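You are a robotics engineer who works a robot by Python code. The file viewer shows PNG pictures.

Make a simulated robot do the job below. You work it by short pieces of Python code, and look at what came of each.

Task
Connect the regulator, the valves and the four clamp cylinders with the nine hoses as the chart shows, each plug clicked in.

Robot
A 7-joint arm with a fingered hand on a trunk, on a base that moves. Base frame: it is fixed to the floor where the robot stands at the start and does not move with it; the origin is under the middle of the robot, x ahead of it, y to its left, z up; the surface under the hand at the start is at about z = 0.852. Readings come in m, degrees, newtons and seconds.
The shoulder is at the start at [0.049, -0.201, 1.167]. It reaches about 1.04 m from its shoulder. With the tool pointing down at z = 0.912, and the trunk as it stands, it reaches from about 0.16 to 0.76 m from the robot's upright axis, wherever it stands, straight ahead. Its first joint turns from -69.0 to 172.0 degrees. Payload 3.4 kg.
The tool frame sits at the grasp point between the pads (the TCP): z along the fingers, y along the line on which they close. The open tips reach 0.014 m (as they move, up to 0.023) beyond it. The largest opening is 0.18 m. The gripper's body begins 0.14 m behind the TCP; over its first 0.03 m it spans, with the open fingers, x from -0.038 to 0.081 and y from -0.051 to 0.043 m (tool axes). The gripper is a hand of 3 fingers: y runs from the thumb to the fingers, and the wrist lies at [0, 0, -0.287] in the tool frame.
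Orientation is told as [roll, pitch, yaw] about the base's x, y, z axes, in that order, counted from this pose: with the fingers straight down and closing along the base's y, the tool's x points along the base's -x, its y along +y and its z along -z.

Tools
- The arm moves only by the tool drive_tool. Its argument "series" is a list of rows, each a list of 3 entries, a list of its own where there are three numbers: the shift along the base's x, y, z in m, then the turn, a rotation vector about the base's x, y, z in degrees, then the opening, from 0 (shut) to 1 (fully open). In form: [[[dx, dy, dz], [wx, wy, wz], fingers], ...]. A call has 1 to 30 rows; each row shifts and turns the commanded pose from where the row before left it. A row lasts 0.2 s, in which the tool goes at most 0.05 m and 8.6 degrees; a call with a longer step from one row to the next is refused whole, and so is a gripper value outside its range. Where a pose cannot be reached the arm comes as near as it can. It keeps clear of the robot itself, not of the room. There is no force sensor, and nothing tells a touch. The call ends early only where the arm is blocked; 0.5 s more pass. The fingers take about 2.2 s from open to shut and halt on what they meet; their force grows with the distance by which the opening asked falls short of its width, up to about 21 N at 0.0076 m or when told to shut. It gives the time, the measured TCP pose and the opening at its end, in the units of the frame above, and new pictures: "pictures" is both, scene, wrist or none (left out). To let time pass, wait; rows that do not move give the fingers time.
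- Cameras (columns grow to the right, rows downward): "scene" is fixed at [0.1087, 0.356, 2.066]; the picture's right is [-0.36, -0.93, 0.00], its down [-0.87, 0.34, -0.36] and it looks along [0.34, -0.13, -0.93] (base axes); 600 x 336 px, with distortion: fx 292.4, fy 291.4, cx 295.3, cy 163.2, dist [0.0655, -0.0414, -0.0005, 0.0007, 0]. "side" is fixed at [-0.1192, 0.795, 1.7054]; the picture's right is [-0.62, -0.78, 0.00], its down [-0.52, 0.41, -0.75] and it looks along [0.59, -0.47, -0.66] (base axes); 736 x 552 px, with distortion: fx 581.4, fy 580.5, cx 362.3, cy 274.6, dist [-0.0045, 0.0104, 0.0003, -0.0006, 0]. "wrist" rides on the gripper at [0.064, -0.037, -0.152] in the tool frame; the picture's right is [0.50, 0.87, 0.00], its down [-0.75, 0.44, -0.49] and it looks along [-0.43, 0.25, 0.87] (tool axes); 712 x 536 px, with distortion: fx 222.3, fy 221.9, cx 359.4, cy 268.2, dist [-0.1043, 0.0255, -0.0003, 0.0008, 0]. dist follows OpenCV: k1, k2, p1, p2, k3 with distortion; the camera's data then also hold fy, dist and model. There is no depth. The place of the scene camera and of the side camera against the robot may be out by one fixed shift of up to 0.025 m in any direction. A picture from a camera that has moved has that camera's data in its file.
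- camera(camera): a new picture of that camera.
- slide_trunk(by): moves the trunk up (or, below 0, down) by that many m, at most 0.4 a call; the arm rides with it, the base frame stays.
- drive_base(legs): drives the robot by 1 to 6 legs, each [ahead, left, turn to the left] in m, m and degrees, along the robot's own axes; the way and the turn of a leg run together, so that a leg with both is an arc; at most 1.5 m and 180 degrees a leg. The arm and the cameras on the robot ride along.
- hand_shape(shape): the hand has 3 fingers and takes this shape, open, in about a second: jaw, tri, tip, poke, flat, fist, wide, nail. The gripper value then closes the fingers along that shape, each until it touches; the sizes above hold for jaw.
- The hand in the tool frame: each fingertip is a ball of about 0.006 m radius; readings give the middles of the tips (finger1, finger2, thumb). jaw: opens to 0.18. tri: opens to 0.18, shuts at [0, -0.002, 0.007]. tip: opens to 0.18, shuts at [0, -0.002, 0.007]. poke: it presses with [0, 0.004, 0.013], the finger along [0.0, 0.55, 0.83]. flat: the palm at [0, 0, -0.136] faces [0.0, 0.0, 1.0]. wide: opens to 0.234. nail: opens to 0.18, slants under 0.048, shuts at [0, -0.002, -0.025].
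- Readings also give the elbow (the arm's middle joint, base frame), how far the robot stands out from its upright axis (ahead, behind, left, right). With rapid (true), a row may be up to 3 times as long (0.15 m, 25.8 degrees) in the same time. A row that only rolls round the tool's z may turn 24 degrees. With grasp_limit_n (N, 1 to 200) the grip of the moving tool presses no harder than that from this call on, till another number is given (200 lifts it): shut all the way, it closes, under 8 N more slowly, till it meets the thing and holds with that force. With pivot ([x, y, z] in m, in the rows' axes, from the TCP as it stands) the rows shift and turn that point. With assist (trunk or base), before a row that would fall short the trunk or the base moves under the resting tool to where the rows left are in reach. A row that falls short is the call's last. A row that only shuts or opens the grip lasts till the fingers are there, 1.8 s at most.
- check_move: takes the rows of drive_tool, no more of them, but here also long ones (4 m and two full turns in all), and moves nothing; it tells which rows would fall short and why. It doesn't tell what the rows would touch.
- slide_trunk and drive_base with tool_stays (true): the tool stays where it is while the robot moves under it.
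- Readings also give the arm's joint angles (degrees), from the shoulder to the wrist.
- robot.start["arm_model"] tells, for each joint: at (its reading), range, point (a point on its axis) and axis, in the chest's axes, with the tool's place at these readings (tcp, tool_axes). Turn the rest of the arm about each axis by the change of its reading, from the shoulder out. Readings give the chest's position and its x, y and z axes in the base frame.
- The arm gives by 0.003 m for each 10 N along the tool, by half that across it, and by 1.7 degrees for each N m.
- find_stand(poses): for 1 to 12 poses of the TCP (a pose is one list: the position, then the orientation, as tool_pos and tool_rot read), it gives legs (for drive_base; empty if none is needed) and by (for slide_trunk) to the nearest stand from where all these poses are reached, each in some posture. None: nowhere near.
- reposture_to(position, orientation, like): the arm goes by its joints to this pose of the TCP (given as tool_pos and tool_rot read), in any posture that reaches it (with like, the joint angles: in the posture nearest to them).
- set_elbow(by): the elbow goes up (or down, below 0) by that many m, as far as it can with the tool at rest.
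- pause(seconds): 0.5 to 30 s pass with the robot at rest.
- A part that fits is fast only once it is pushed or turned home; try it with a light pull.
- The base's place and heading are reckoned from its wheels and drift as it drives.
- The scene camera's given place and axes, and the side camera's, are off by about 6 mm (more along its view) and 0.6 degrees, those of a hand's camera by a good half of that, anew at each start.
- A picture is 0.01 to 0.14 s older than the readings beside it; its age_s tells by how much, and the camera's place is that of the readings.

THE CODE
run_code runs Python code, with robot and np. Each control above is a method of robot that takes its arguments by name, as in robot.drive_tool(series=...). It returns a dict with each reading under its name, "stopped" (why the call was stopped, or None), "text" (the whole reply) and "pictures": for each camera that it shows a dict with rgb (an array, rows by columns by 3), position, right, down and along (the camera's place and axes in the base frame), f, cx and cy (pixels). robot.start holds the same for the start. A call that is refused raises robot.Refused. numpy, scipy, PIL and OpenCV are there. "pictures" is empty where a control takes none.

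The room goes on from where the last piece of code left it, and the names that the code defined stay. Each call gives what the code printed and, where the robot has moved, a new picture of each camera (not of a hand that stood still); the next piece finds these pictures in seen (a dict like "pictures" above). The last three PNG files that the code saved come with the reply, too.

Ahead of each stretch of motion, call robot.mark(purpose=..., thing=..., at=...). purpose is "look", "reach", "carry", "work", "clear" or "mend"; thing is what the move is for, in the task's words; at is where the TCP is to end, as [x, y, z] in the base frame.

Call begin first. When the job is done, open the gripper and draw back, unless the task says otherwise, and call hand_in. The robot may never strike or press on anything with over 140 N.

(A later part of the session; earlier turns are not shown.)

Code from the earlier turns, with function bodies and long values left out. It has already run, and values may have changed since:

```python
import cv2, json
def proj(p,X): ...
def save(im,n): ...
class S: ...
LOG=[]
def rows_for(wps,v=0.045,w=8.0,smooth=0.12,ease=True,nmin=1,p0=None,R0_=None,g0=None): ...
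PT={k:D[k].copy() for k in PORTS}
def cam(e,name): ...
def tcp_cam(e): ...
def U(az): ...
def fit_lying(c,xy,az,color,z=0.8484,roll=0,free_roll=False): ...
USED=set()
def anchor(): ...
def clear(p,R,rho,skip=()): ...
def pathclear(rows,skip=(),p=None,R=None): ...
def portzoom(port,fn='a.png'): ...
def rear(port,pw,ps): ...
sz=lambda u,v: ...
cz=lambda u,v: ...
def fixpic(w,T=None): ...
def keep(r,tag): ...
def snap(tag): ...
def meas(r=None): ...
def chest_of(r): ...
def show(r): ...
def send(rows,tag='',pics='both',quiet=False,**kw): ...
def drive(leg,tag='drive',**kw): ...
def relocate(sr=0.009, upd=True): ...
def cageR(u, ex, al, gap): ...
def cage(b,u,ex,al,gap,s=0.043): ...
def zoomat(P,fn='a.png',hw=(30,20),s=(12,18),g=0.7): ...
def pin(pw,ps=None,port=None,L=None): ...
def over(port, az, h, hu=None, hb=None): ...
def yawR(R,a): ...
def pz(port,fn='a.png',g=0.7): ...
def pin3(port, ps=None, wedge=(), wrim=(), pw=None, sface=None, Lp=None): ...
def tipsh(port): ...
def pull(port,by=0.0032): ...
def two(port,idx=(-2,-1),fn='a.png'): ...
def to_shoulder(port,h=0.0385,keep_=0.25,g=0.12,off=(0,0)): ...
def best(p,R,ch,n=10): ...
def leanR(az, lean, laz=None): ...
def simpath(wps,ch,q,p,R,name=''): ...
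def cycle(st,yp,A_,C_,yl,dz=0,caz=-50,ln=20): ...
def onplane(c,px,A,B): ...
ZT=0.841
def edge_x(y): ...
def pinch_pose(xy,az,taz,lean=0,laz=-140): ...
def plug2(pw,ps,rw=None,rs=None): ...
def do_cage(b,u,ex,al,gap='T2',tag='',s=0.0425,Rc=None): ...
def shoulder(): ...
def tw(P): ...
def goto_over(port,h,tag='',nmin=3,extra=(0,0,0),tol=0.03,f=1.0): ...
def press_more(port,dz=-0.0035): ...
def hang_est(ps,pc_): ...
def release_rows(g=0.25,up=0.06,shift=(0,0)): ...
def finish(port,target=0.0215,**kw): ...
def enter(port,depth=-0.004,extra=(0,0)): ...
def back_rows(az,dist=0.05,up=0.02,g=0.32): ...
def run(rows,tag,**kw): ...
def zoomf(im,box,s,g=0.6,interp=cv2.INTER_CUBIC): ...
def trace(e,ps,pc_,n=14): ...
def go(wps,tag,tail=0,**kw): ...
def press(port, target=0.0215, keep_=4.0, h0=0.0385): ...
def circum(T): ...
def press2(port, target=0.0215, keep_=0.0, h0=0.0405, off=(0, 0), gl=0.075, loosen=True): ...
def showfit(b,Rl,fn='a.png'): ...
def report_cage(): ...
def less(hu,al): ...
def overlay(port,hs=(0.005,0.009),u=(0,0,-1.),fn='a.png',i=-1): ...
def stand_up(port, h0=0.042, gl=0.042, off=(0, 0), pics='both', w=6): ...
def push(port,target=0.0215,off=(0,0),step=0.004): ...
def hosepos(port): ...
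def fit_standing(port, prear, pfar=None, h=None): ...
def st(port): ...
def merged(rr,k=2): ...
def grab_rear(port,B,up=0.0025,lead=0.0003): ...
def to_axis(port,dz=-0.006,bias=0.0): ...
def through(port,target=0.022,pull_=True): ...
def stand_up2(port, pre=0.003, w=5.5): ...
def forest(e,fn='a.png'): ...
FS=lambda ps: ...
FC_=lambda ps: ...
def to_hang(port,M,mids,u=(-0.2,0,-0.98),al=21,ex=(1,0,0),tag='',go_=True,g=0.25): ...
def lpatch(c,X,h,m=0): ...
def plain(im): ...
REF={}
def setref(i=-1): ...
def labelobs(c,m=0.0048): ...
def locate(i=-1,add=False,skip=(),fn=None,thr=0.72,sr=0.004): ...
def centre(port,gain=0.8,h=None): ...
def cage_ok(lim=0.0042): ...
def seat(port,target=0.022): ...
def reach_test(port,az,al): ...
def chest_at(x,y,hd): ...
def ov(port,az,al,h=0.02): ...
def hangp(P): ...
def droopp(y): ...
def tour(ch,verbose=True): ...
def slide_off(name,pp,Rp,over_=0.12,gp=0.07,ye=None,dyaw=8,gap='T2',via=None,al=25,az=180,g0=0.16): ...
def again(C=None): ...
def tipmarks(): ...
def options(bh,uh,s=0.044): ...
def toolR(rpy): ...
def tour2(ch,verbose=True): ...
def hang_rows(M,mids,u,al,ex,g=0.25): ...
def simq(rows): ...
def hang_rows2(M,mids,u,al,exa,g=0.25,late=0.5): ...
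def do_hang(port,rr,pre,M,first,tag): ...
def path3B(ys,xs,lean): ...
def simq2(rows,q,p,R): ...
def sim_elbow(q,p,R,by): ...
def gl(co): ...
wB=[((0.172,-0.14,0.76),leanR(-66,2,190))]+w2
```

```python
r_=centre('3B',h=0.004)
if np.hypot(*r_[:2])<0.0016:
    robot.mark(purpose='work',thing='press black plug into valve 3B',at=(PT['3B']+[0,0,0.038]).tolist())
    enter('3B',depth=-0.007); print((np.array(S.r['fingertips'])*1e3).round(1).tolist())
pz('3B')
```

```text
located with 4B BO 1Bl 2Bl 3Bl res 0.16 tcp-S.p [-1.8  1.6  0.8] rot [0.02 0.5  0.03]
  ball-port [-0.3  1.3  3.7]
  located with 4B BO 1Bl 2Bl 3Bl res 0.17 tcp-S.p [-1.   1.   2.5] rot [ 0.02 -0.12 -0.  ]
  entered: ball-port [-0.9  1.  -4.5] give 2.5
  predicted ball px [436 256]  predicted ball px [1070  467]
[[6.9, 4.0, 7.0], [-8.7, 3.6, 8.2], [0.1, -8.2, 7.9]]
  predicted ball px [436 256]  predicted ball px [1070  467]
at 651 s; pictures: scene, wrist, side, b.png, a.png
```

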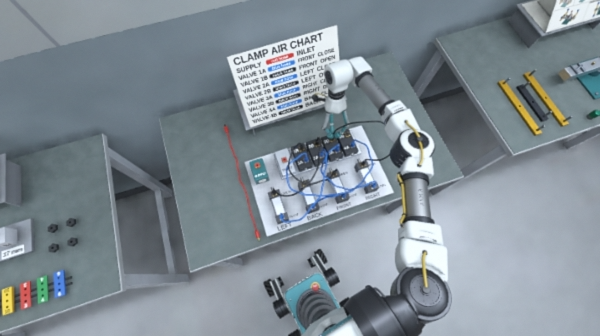

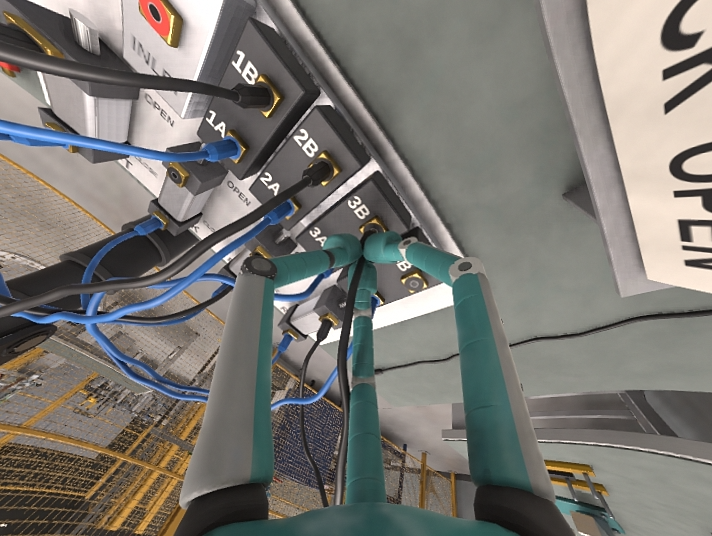

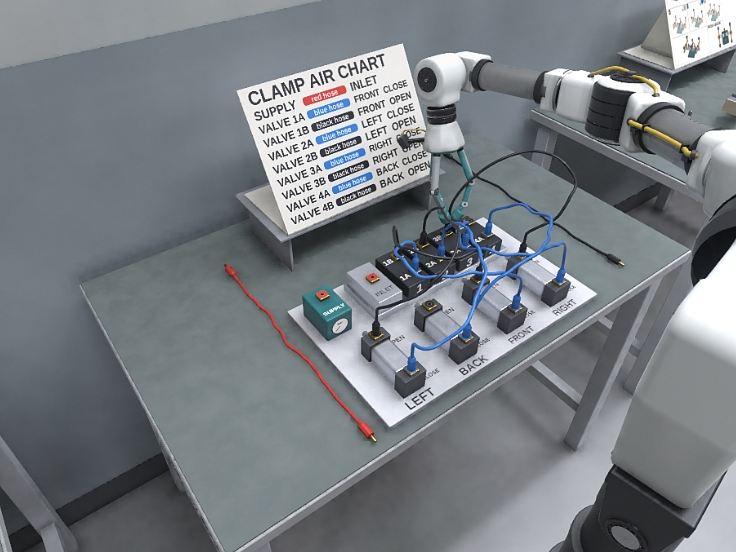

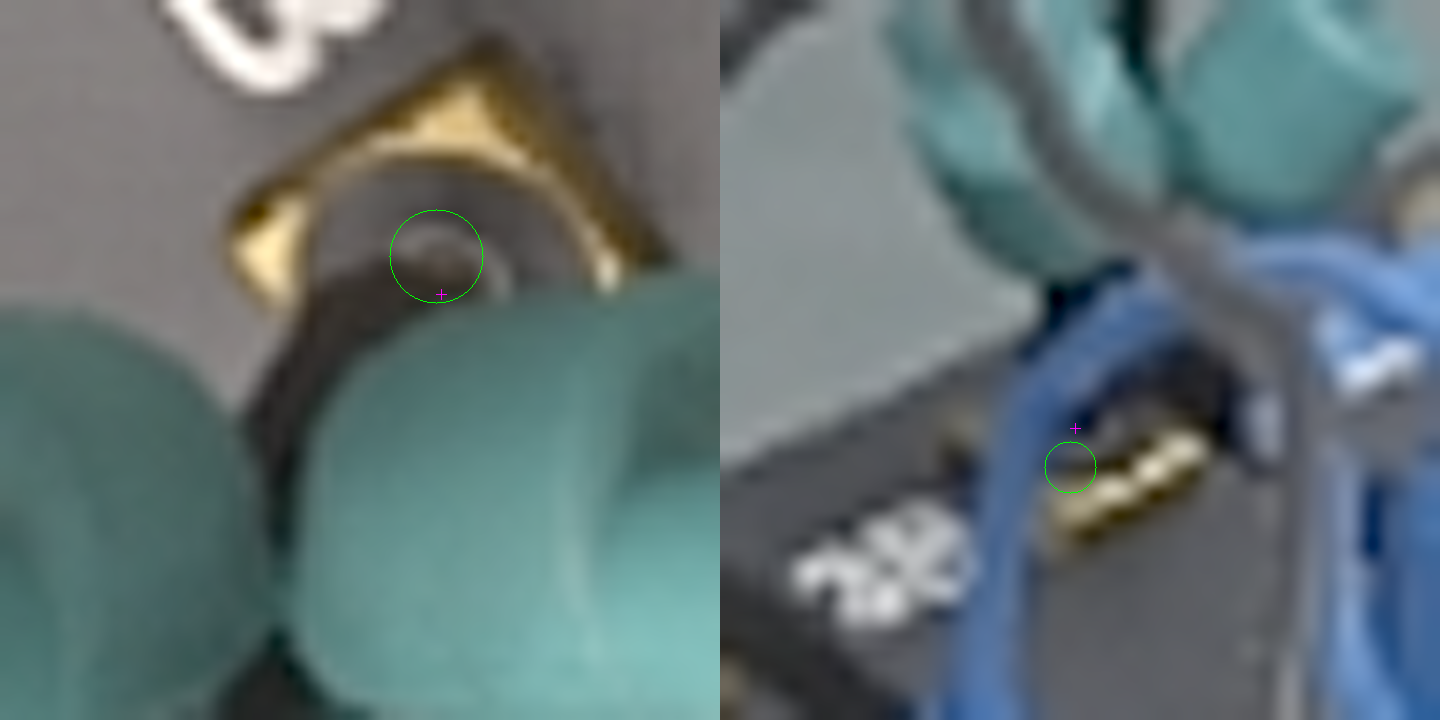

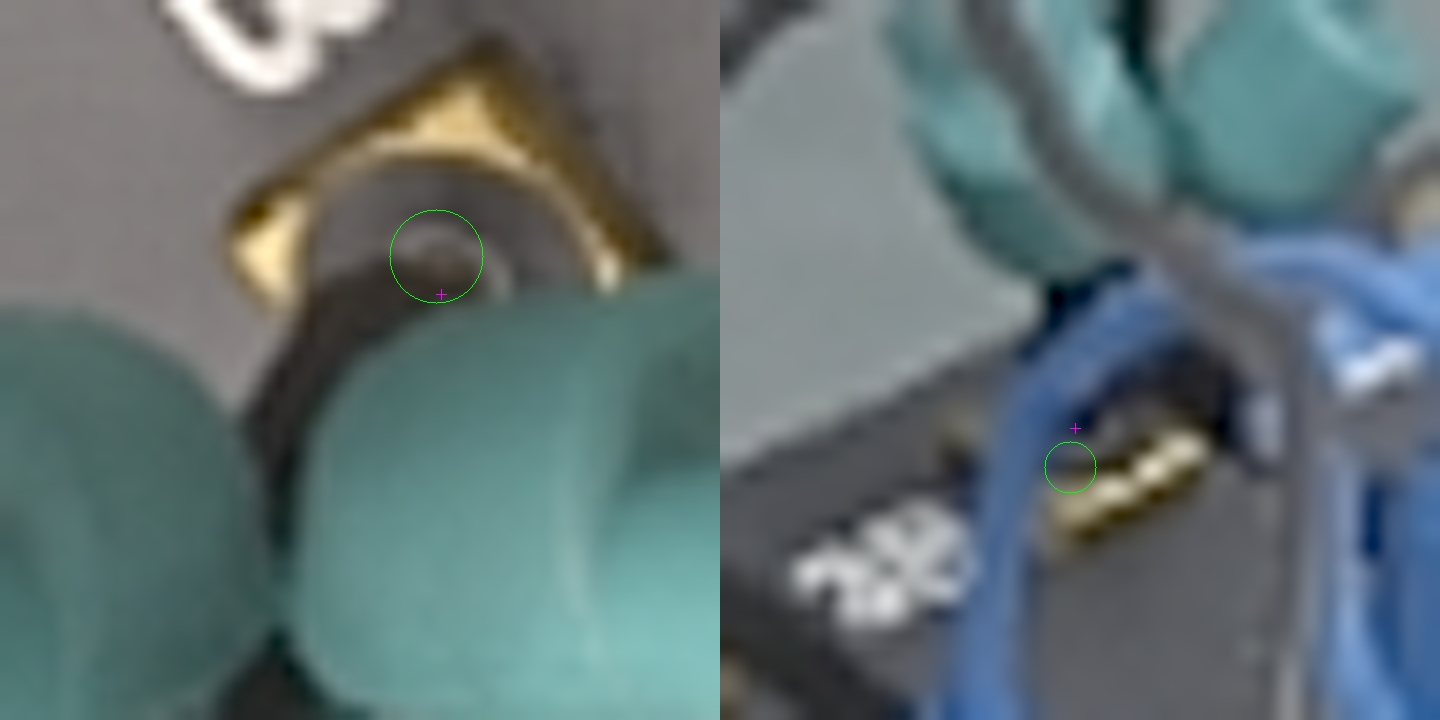

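```python
seat('3B')
```

```text
located with 4B BO 2Bl 3Bl res 0.33 tcp-S.p [-2.8  0.7  2.3] rot [-0.18 -0.04  0.06]
  hose [-2.1 -0.7 39.8] tips [-1.5  0.5 40.3] give 2.3 [[6.8, 2.8, 7.0], [-8.0, 4.8, 7.8], [0.4, -7.0, 7.6]] circ [-1.   0.9] 8.0
  located with 4B BO 1Bl 2Bl 3Bl res 0.34 tcp-S.p [-1.4  0.7  7.1] rot [-0.13 -0.13  0.02]
  hose [ 1.8  0.4 37.1] tips [ 2.1  1.3 37.1] give 7.1 [[6.8, 2.8, 7.0], [-6.9, 4.9, 6.7], [0.5, -6.9, 7.4]] circ [-0.5  0.7] 7.6
  located with 4B BO 2Bl 3Bl res 0.31 tcp-S.p [-1.4  1.5  9.7] rot [-0.08 -0.21 -0.01]
  hose [-0.4 -0.1 31.6] tips [ 0.7  1.7 31.7] give 9.7 [[6.8, 2.8, 7.0], [-8.6, 6.1, 7.1], [0.5, -6.9, 7.4]] circ [-1.6  1.3] 8.5
  located with 4B BO 2Bl 3Bl res 0.24 tcp-S.p [-2.1 -0.3 -2.8] rot [-0.13  0.14  0.05]
  pulled: tips [ 0.  -0.1 34.4] give -2.8 mm
[[6.8, 2.8, 7.0], [-8.3, 5.7, 8.0], [0.5, -6.9, 7.4]]
at 655 s; pictures: scene, wrist, side, b.png, a.png
```

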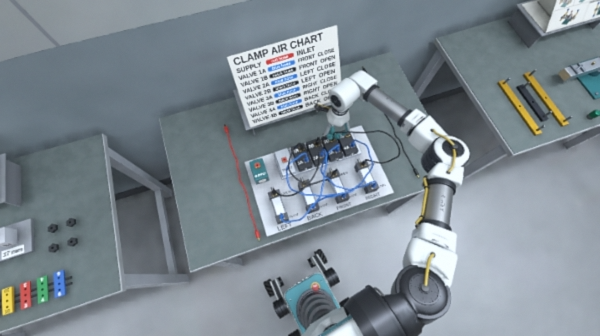

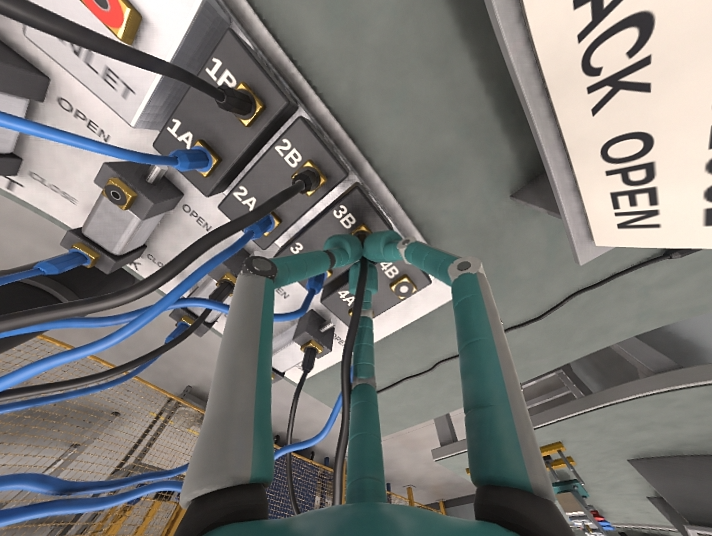

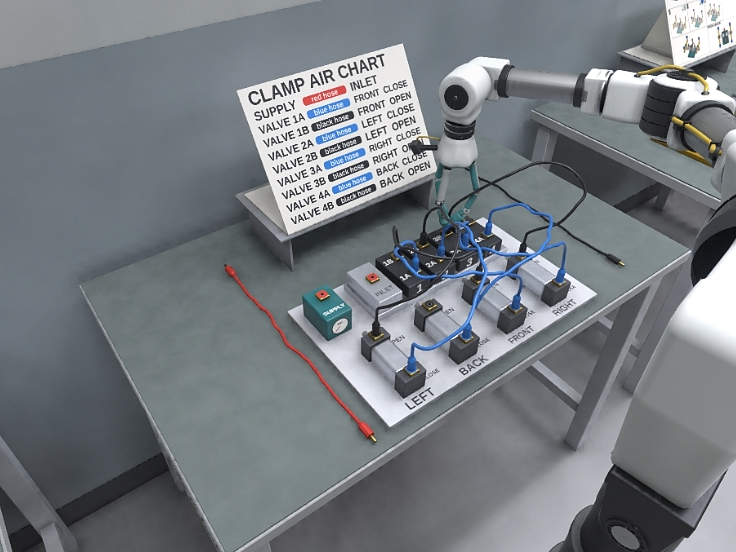

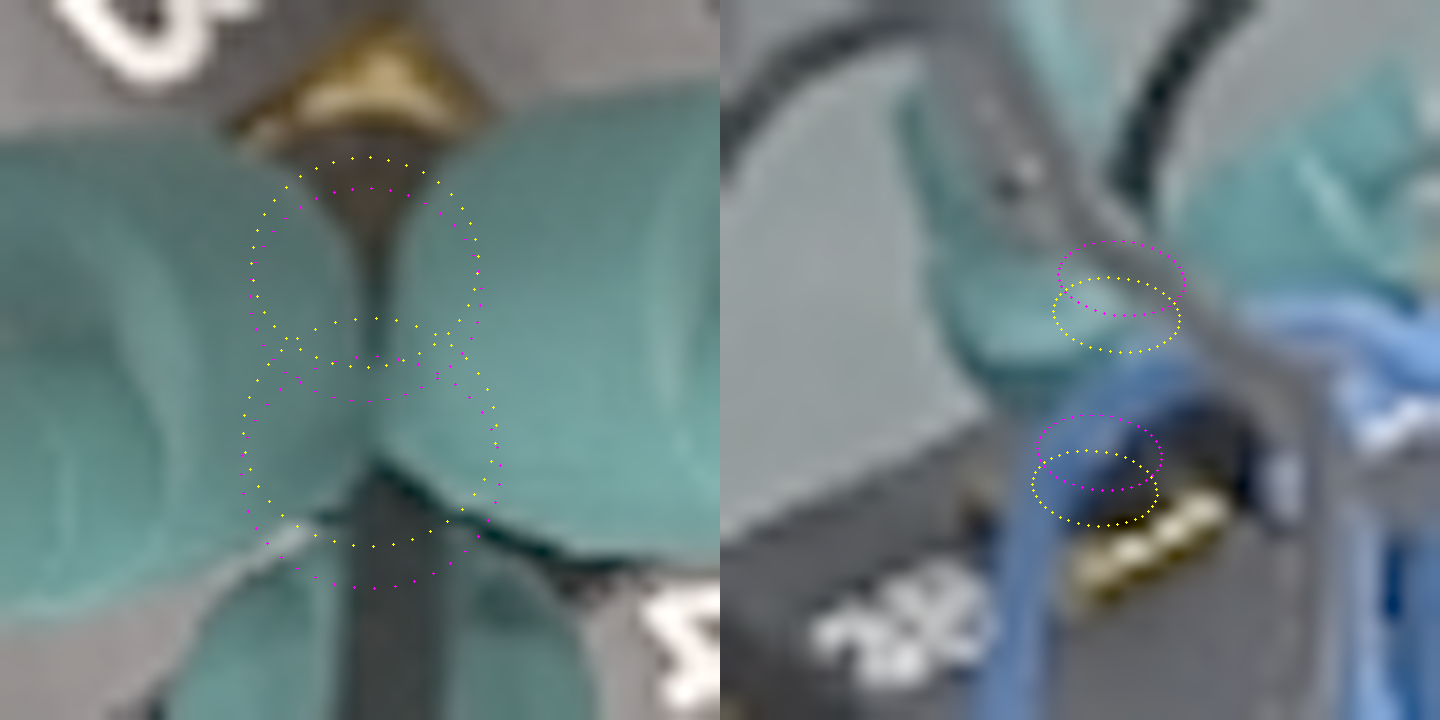

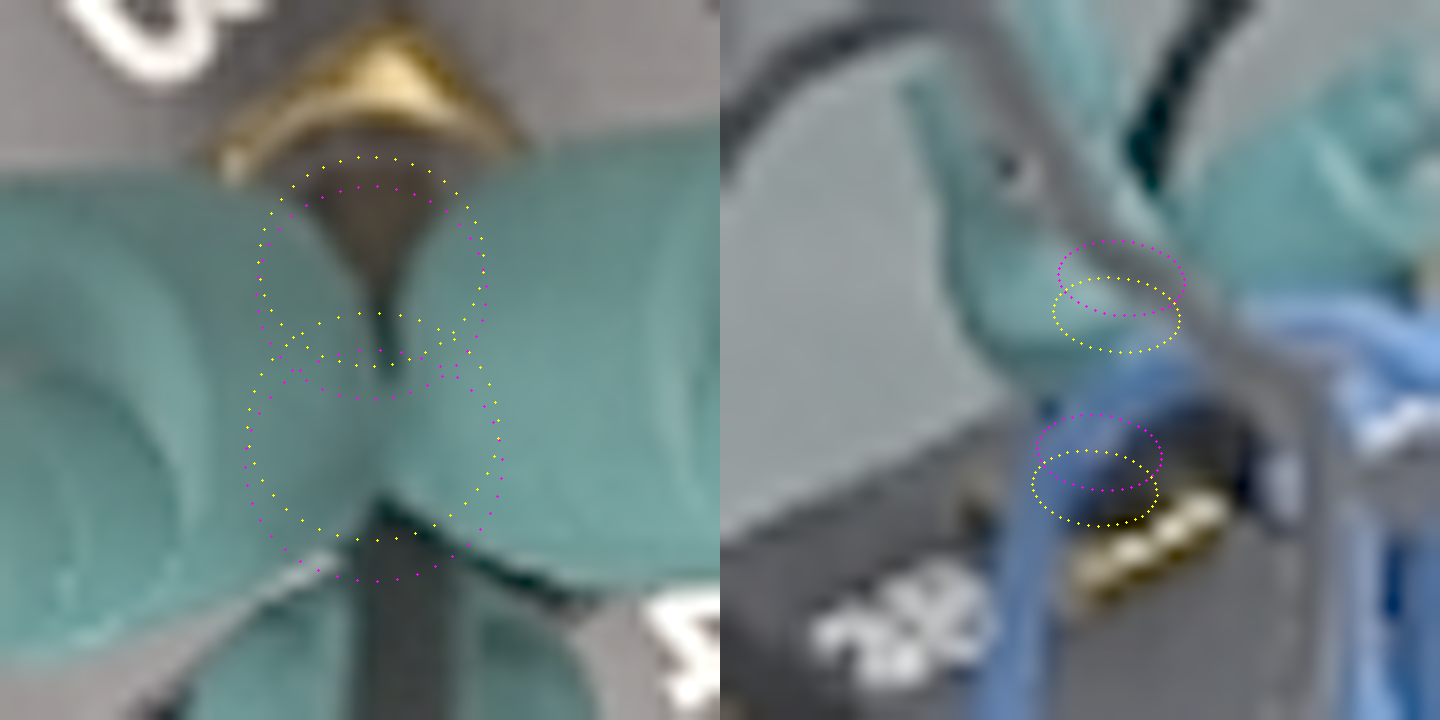

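```python
USED.add('3B'); anchor()
xy3=(0.2954,-0.2714); pp,Rp=pinch_pose(xy3,177,-88); pre=pp+[0,0,0.035]
rows,p1,w1=back_rows(0,0.04,up=0.02,g=0.3)
wps=[w1,((0.628,0.005,1.08),leanR(100,0),0.3,0.035),((0.60,-0.12,1.17),leanR(50,0),0.22),((0.47,-0.27,1.13),leanR(-25,0),0.18),((0.34,-0.285,0.99),leanR(-78,0),0.16),(pre+[0.003,0,0.03],Rp,0.16),(pre,Rp,0.16,0.025)]
rr=rows+rows_for(wps,p0=p1,g0=0.3,smooth=0.1); pathclear(rr); Q,E=simq(rr); print(E.max(),Q.min(0).round(),Q.max(0).round(),Q[-1].round()); o=robot.check_move(series=merged(rr)); print(len(rr),o['text'][:300])
if 'every row' in o['text']:
    k=max(8,len(rr)+1-30)
    robot.mark(purpose='clear',thing='plug in valve 3B',at=[0.628,0.005,1.08]); send(rr[:k],'',pics=None,quiet=True)
    robot.mark(purpose='reach',thing='near plug of the last black hose',at=pp.tolist()); send(rr[k:]+[[[0,0,0],[0,0,0],0.16]],'pre k3')
    REF.clear(); locate(); e=LOG[-1]; b,Rl,azl=fit_lying(e['cam'],xy3,177,'k',z=0.8476); print(b,azl); showfit(b,Rl); forest(e,'b.png')
```

```text
least clearance 27.0 mm ('p3B', 24) row 0 of 34
0.00010857551540697302 [  74.   49. -107.   50.  -98.   62.  -93.] [ 98. 101. -79.  86. -85. 103.  80.] [  79.   99. -107.   85.  -85.   62.   80.]
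34 every row is in reach
fingertips at the last pose, as now bent (base frame): [[0.313, -0.266, 0.884], [0.328, -0.263, 0.883], [0.321, -0.276, 0.884]]
t 663.1 stop None pos [ 0.3224 -0.2694  0.8912] err [2.7 0.3 2.6] rot [ 0.1  0.5 -0. ] w 0.0295 q [67, 99, -96, 86, -84, 62, 81] tips [[18.0, 10.2, 6.6], [-17.5, 11.2, 7.0], [-0.2, -21.2, 7.4]]
  located: TOO FEW marks []
[ 0.297  -0.2745  0.8476] 177.68156526180218
at 663 s; pictures: scene, wrist, side, a.png, b.png
```

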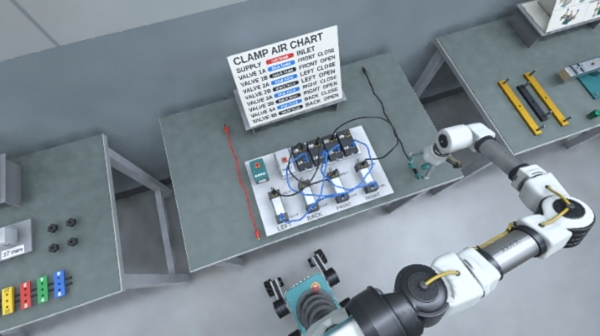

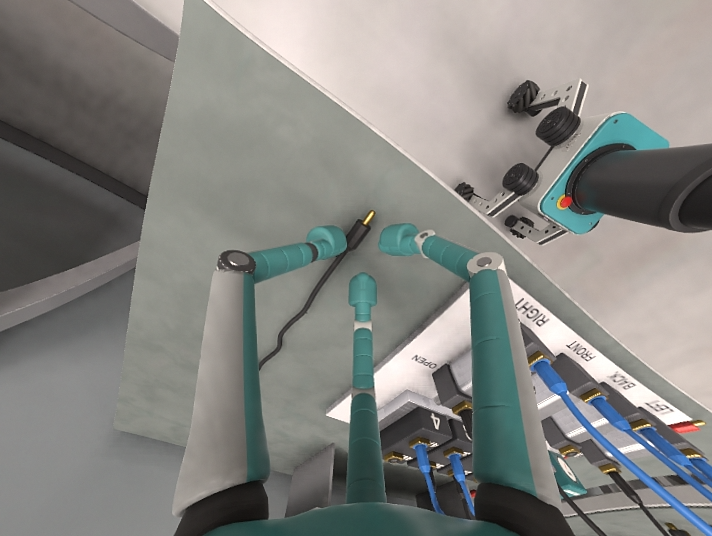

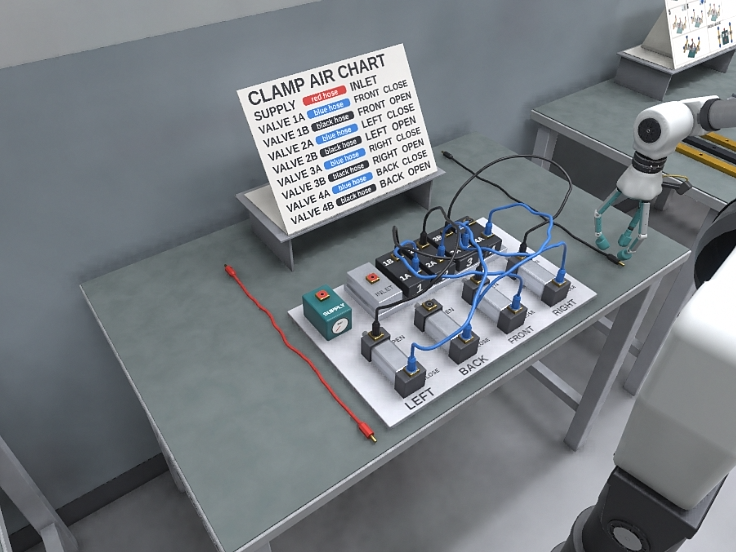

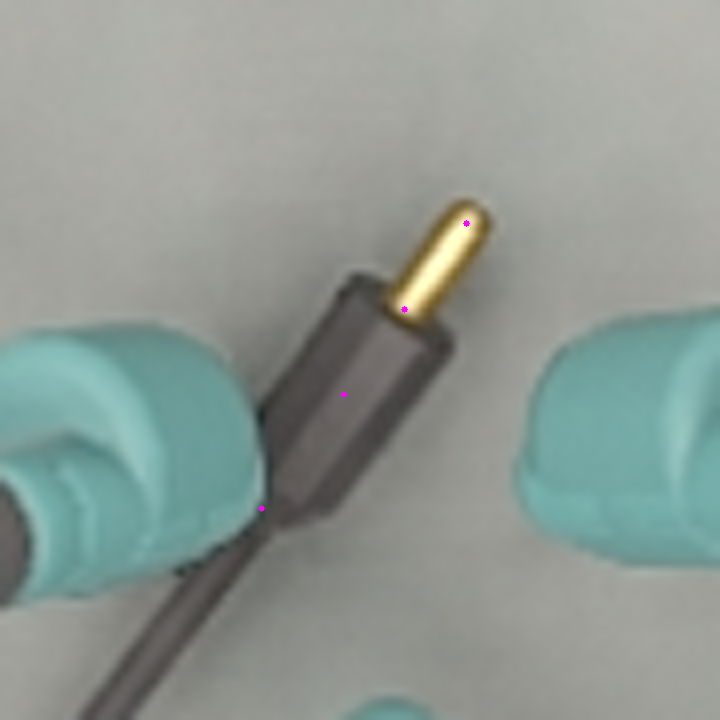

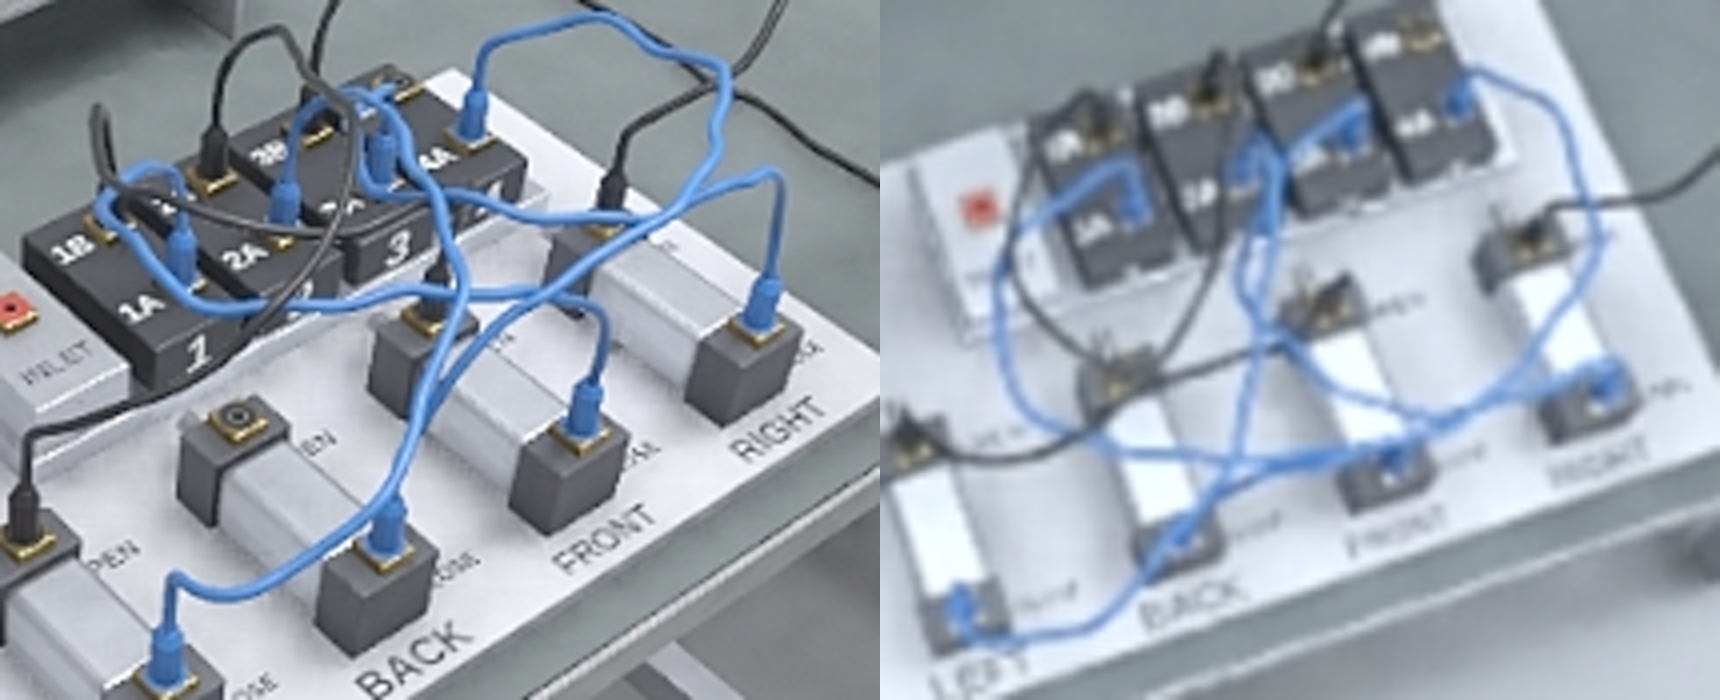

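```python
e=LOG[-1]; eK3=e
def slide_off2(name,pp,Rp,gp=0.07,ye=None,dyaw=8,al=25,az=180,g0=0.16,over_=0.118):
    ye=pp[1] if ye is None else ye
    rows=rows_for([(pp+[0,0,0.001],Rp,g0,0.014)],nmin=3)+[[[0,0,0],[0,0,0],0.12],[[0,0,0],[0,0,0],gp]]
    r=send(rows,'pinch '+name,pics=None)
    if r['gripper_width']<0.008: print('nothing pinched'); snap('miss'); return
    ex=edge_x(ye); mid=np.array([ex-over_+0.045,ye,pp[2]+0.002]); end=np.array([ex-0.079,ye,0.803])
    robot.mark(purpose='carry',thing='slide hose end over the table edge',at=end.tolist())
    wps=[(pp+[-0.010,0.012*(ye-pp[1])/0.2,0.005],Rp,gp,0.012),(mid,yawR(Rp,dyaw),gp,0.032),(np.array([ex-0.084,ye,0.832]),yawR(Rp,dyaw+4),gp,0.018),(end,yawR(Rp,dyaw+8),gp,0.015)]
    rr=rows_for(wps,smooth=0.08); send(rr,'dragged '+name,pics='wrist',quiet=True)
    pit=np.radians(50); u=np.cos(pit)*U(az)-[0,0,np.sin(pit)]; b=np.array([ex-0.086,ye-0.003,0.765]); pc,Rc=cage(b,u,-U(az),al,'T2')
    robot.mark(purpose='reach',thing='plug at its shoulder',at=pc.tolist())
    rows=[[[0,0,0],[0,0,0],0.2]]+rows_for([(pc+[-0.010,0,0.028],Rc,0.2)],v=0.012,g0=0.2)+[[[0,0,0],[0,0,0],0.2]]*2
    pathclear(rows)
    send(rows,'drooped '+name); e=LOG[-1]; e['cam']=cam(e,'wrist'); e['tcp']=tcp_cam(e); S.C0=b-0.025*u; zoomat(S.C0,hw=(45,30),s=(8,12))
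anchor(); pp,Rp=pinch_pose(b[:2],azl,-90); print(pp)
slide_off2('k3',pp,Rp,dyaw=8,ye=-0.285); tipmarks()
```

```text
[ 0.3215 -0.2725  0.8536]
t 665.6 stop None pos [ 0.3189 -0.2721  0.8531] err [-2.6  0.4 -1.5] rot [0.1 0.2 0.1] w 0.0233 q [64, 96, -99, 82, -82, 56, 81] tips [[3.6, 4.9, 3.1], [-3.5, 4.5, 2.6], [-0.1, -14.7, 5.3]]
  least clearance 31.1 mm ('table', 57) row 4 of 7
t 671.4 stop None pos [ 0.1685 -0.2861  0.8307] err [-2.1  1.9 -2. ] rot [ 0.2  0.  -0.1] w 0.0356 q [66, 102, -110, 87, -84, 61, 50] tips [[20.3, 11.8, 7.6], [-20.9, 11.8, 7.1], [-0.1, -23.9, 7.2]]
  tips in side zoom [[1301.0, 267.0], [1041.0, 243.0], [1165.0, 148.0]] r 33
at 671 s; pictures: scene, wrist, side, a.png
```

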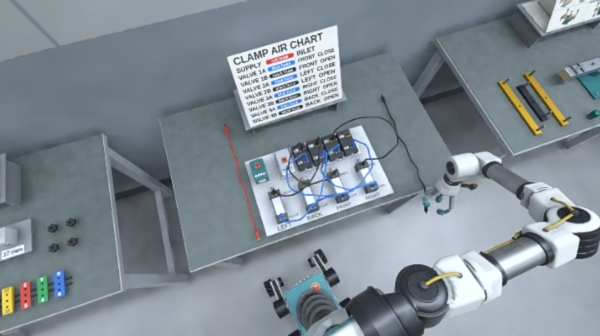

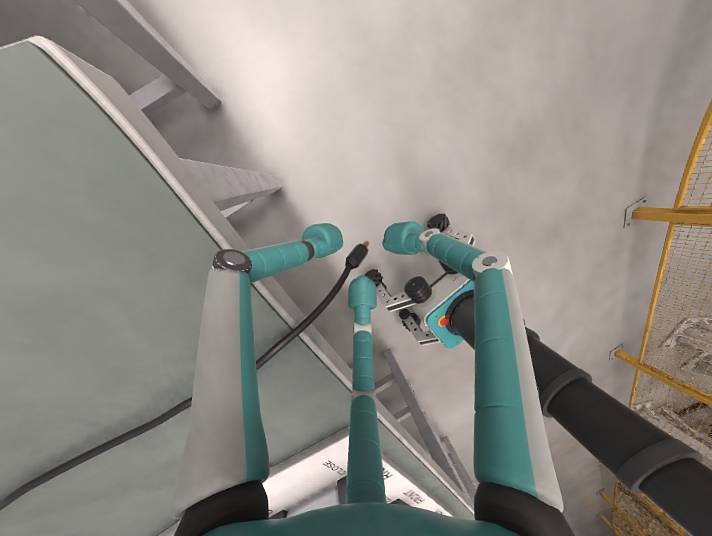

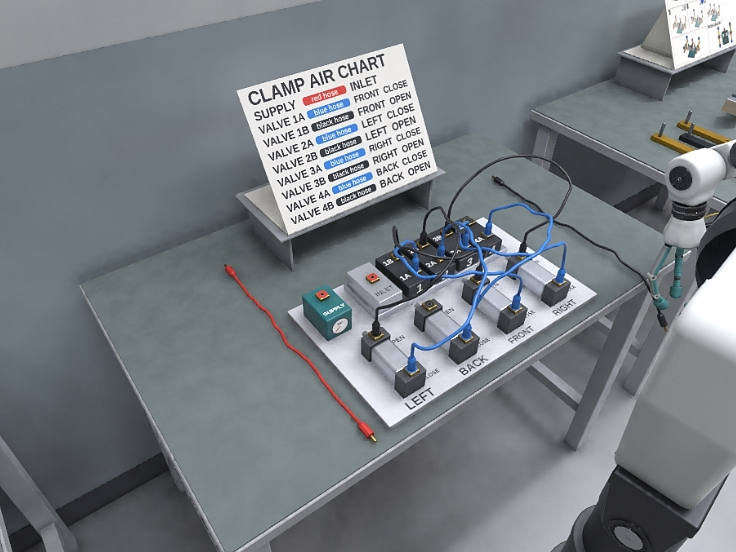

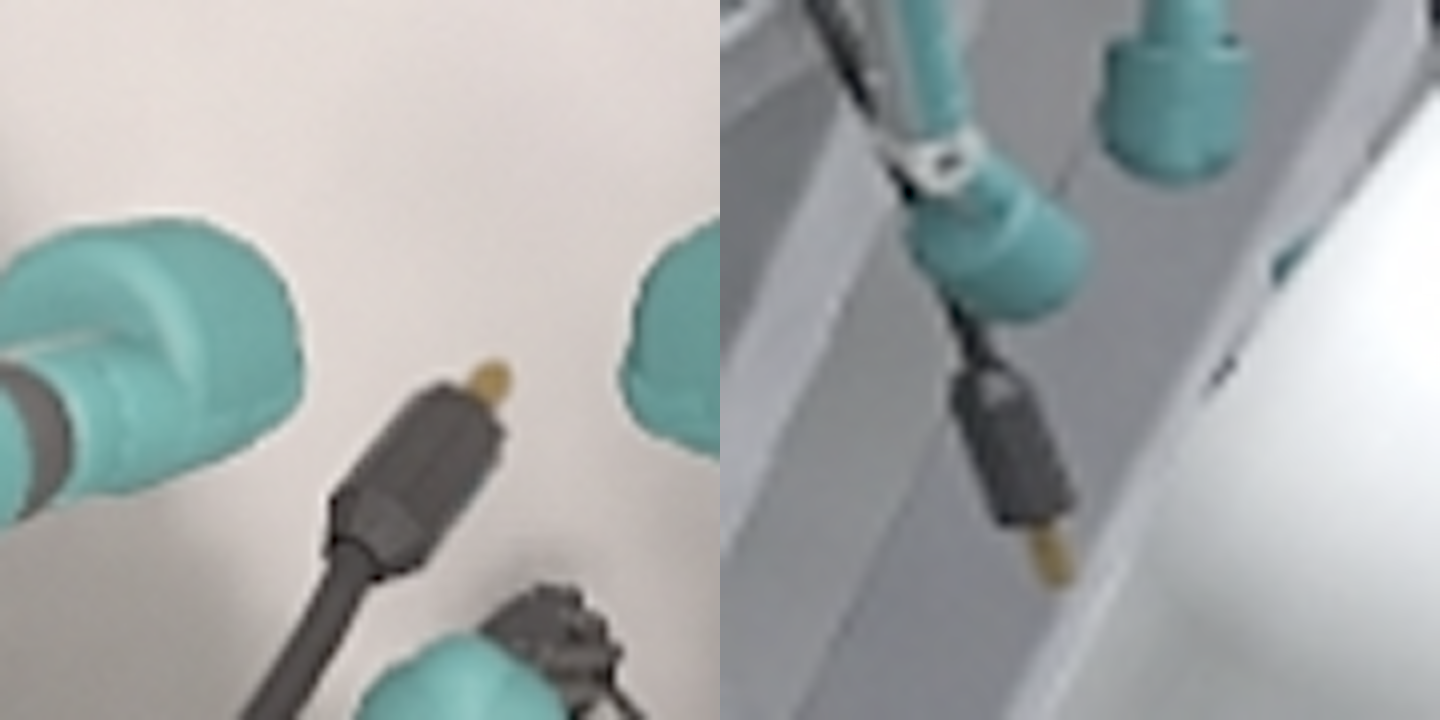

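```python
a_=LOG[-1]['pics']['wrist']['rgb']; again(); print(np.abs(a_[235:275,340:375].astype(int)-LOG[-1]['pics']['wrist']['rgb'][235:275,340:375]).max())
S.az0,S.pit0=175,55
bh,uh=plug2((492,380),(1047,563),rw=(350,558),rs=(973,359)); options(bh,uh)
```

```text
12
  ball [ 0.1532 -0.2672  0.7563] az 175 pitch 47 res [-0.5, 0.4, 1.0, 0.9, -0.1, 0.3, 0.4, -0.2, -0.0, -0.3]
[-0.0126  0.0135  0.0767] [0.3734 0.2762 0.8856] 27.677183616904394
20 [(10, -13, 18), (0, -5, 9), (-10, -7, 13), (-20, -15, 25)]
24 [(10, -9, 17), (0, 0, 6), (-10, -3, 12), (-20, -11, 24)]
28 [(10, -6, 17), (0, 5, 5), (-10, 1, 11), (-20, -7, 24)]
at 671 s; pictures: a.png
```

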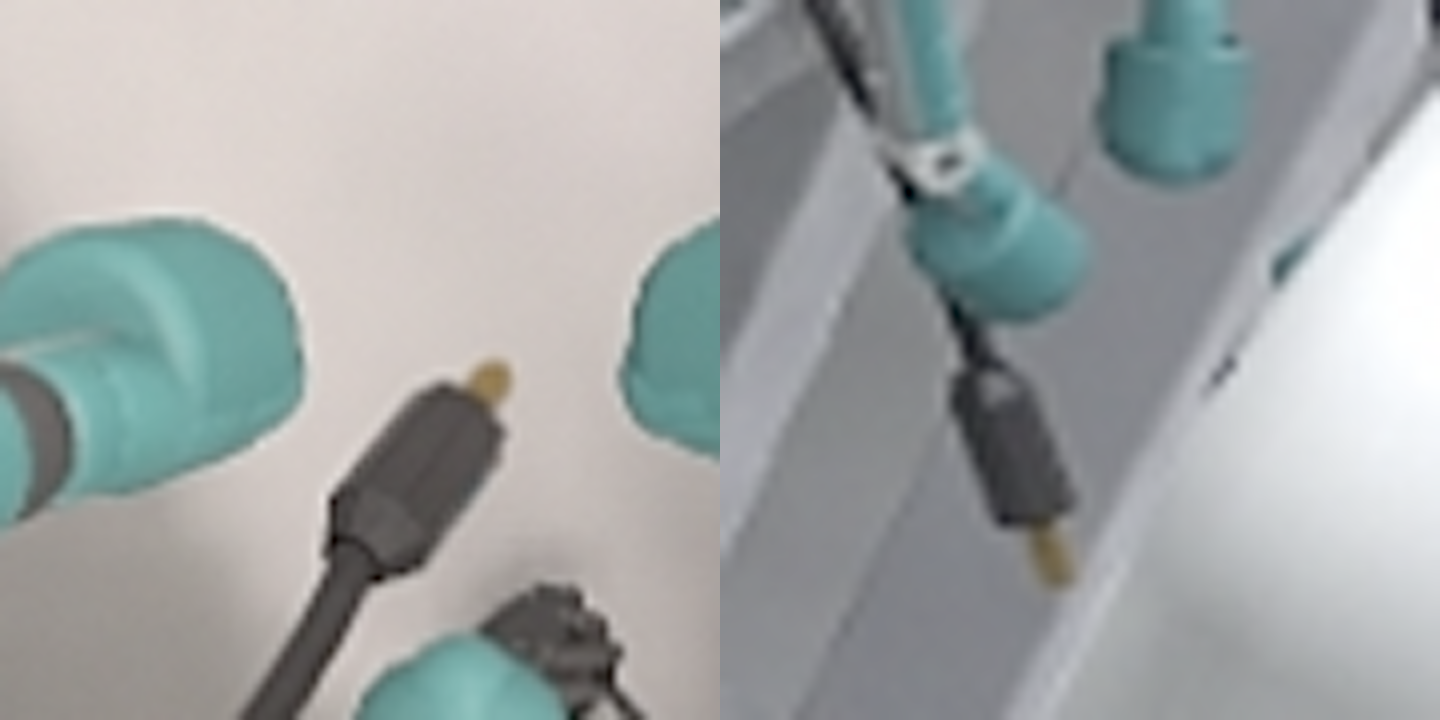

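```python
e=LOG[-1]; c=e['cam']; im=zoomf(c['rgb'],(180,180,460,460),3,0.8)
for y in np.arange(-0.36,-0.1,0.01):
    q_=np.round((proj(c,np.array([edge_x(y),y,ZT]))[0]+.5-[180,180])*3-.5).astype(int); cv2.circle(im,tuple(int(v) for v in q_),2,(255,0,255),-1)
save(im,'a.png')
for al in (28,30,32,34):
    pc,Rc=cage(bh,uh,U(-2),al,'T2',s=0.0435); print(al,pc.round(4),Rc[:,2].round(2),[round(clear(pc,Rc,r_)[0]*1e3,1) for r_ in (0.012,0.018,0.021)],clear(pc,Rc,0.018)[1:])
```

```text
28 [ 0.1842 -0.2703  0.7951] [-0.25  0.06 -0.97] [np.float64(9.3), np.float64(7.7), np.float64(6.8)] ('table', 62)
30 [ 0.184  -0.2703  0.7952] [-0.21  0.06 -0.98] [np.float64(11.8), np.float64(10.1), np.float64(9.3)] ('table', 62)
32 [ 0.1838 -0.2702  0.7952] [-0.18  0.06 -0.98] [np.float64(14.2), np.float64(12.6), np.float64(11.8)] ('table', 62)
34 [ 0.1835 -0.2702  0.7952] [-0.15  0.05 -0.99] [np.float64(16.7), np.float64(15.1), np.float64(14.4)] ('table', 62)
at 671 s; pictures: a.png
```

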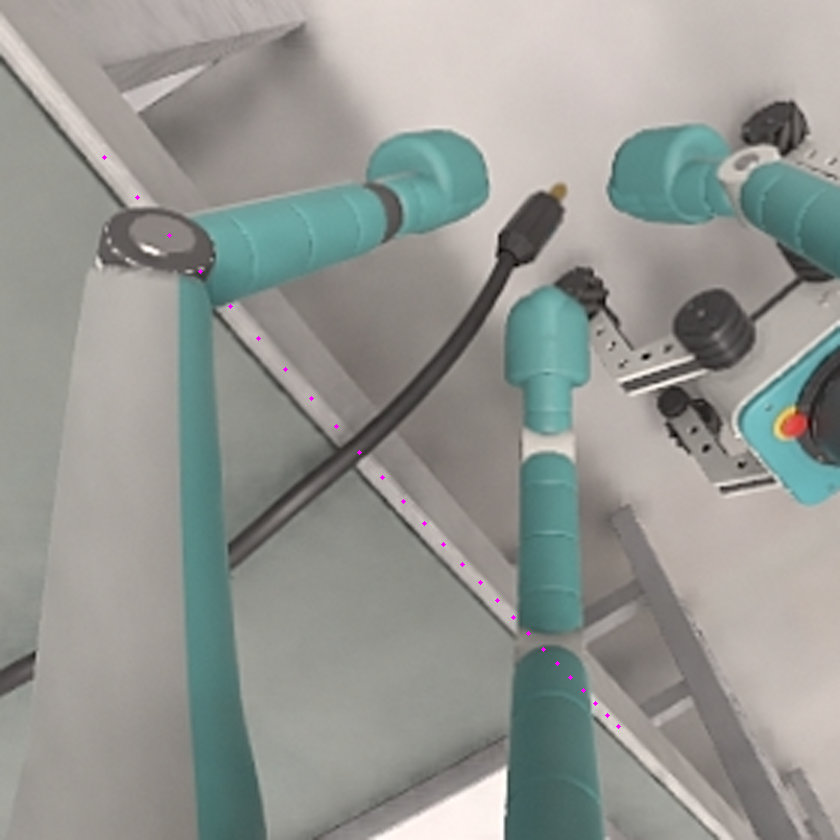

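```python
do_cage(bh,uh,U(-2),29,tag='k3',s=0.0438); report_cage(); pz(None)
```

```text
least clearance 8.8 mm ('table', 62) row 4 of 7
t 674.1 stop None pos [ 0.1816 -0.2722  0.7931] err [-2.7 -2.  -2.2] rot [0.2 0.3 0.1] w 0.0019 q [65, 97, -115, 82, -76, 55, 47] tips [[5.8, 2.5, 6.5], [-9.6, 5.1, 7.8], [-0.2, -7.1, 8.2]]
  rho [7.5 9.6 7.4]
  tips [[5.8, 2.5, 6.5], [-9.6, 5.1, 7.8], [-0.2, -7.1, 8.2]] circ [-2.4  0.9] 8.3
  predicted ball px [448 267]  predicted ball px [1131  487]
at 674 s; pictures: scene, wrist, side, a.png
```

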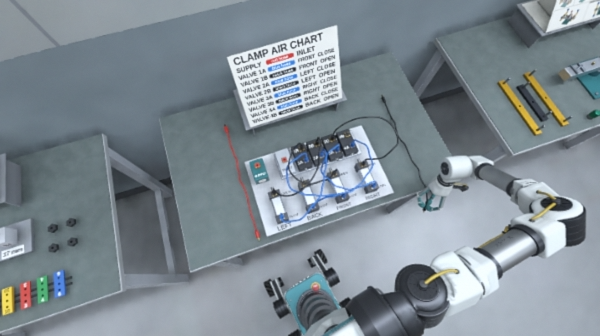

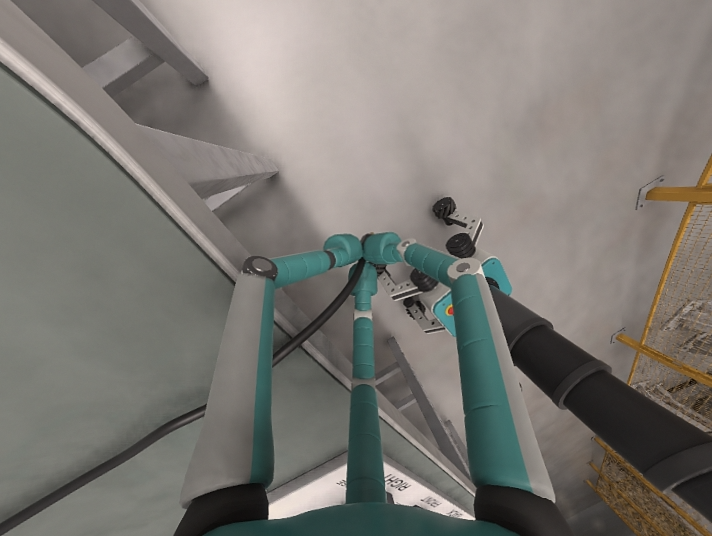

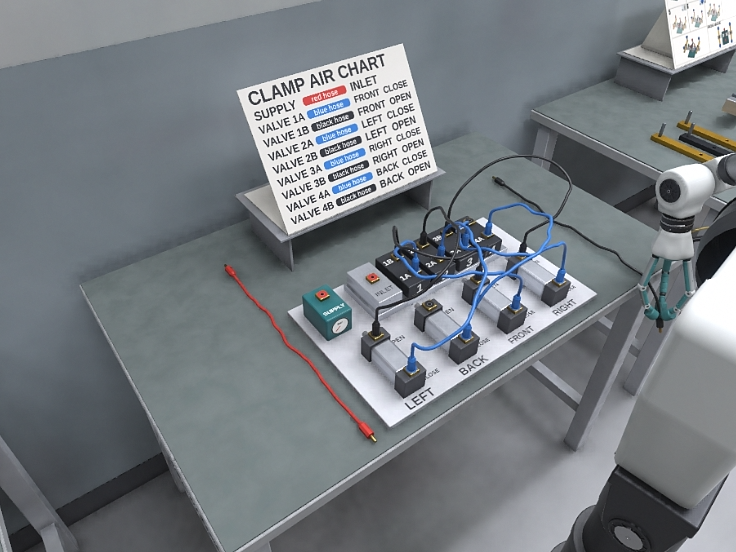

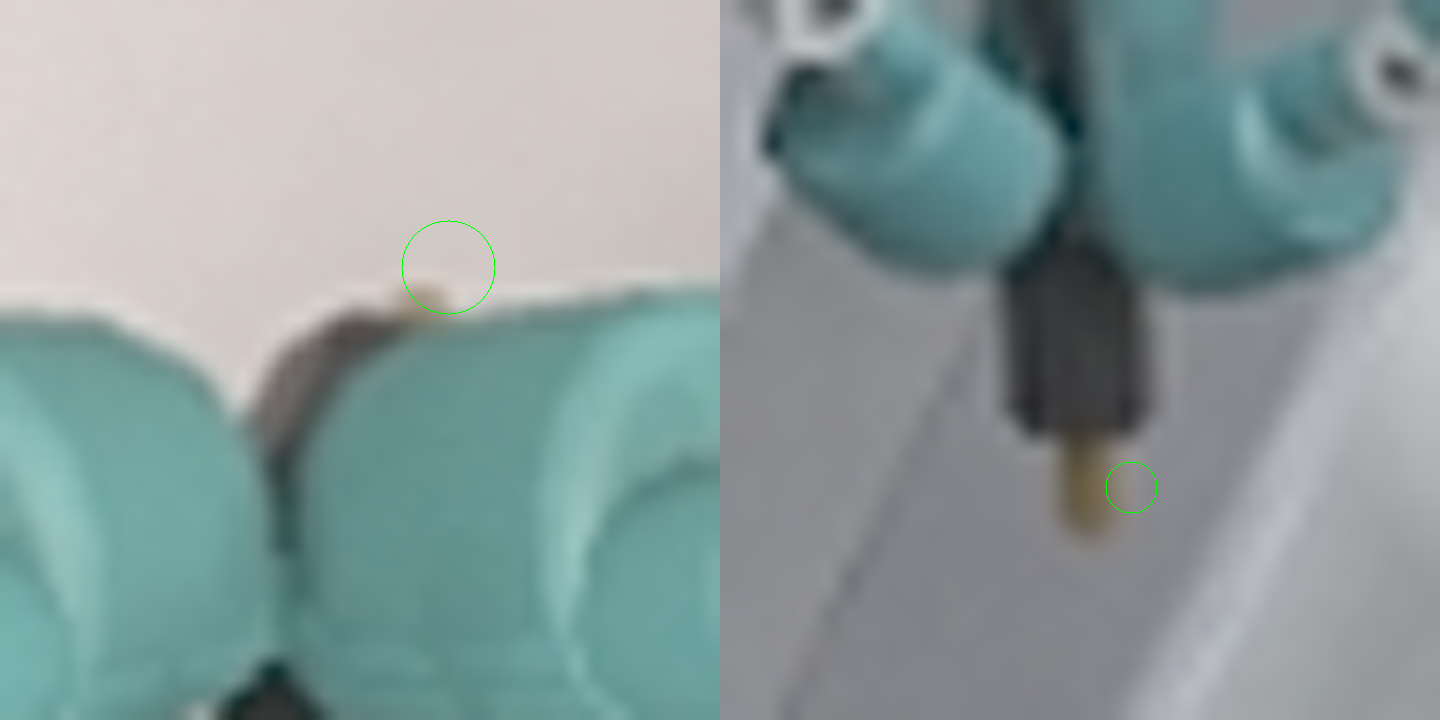

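```python
pin((422,324),(1071,507))
e=LOG[-1]; A=zoomf(e['pics']['side']['rgb'],(420,140,600,290),5,0.75); B_=zoomf(e['pics']['scene']['rgb'],(320,105,410,180),10,0.75); save(np.hstack([A,B_]),'a.png')
```

```text
hb [ 6.4  7.9 53.4] L 47.1 hu [0.151 0.167 0.974] alpha 13.0 res [[-0.2, 0.3], [0.2, 0.1]] axis [-0.435  0.135 -0.89 ]
at 674 s; pictures: a.png
```

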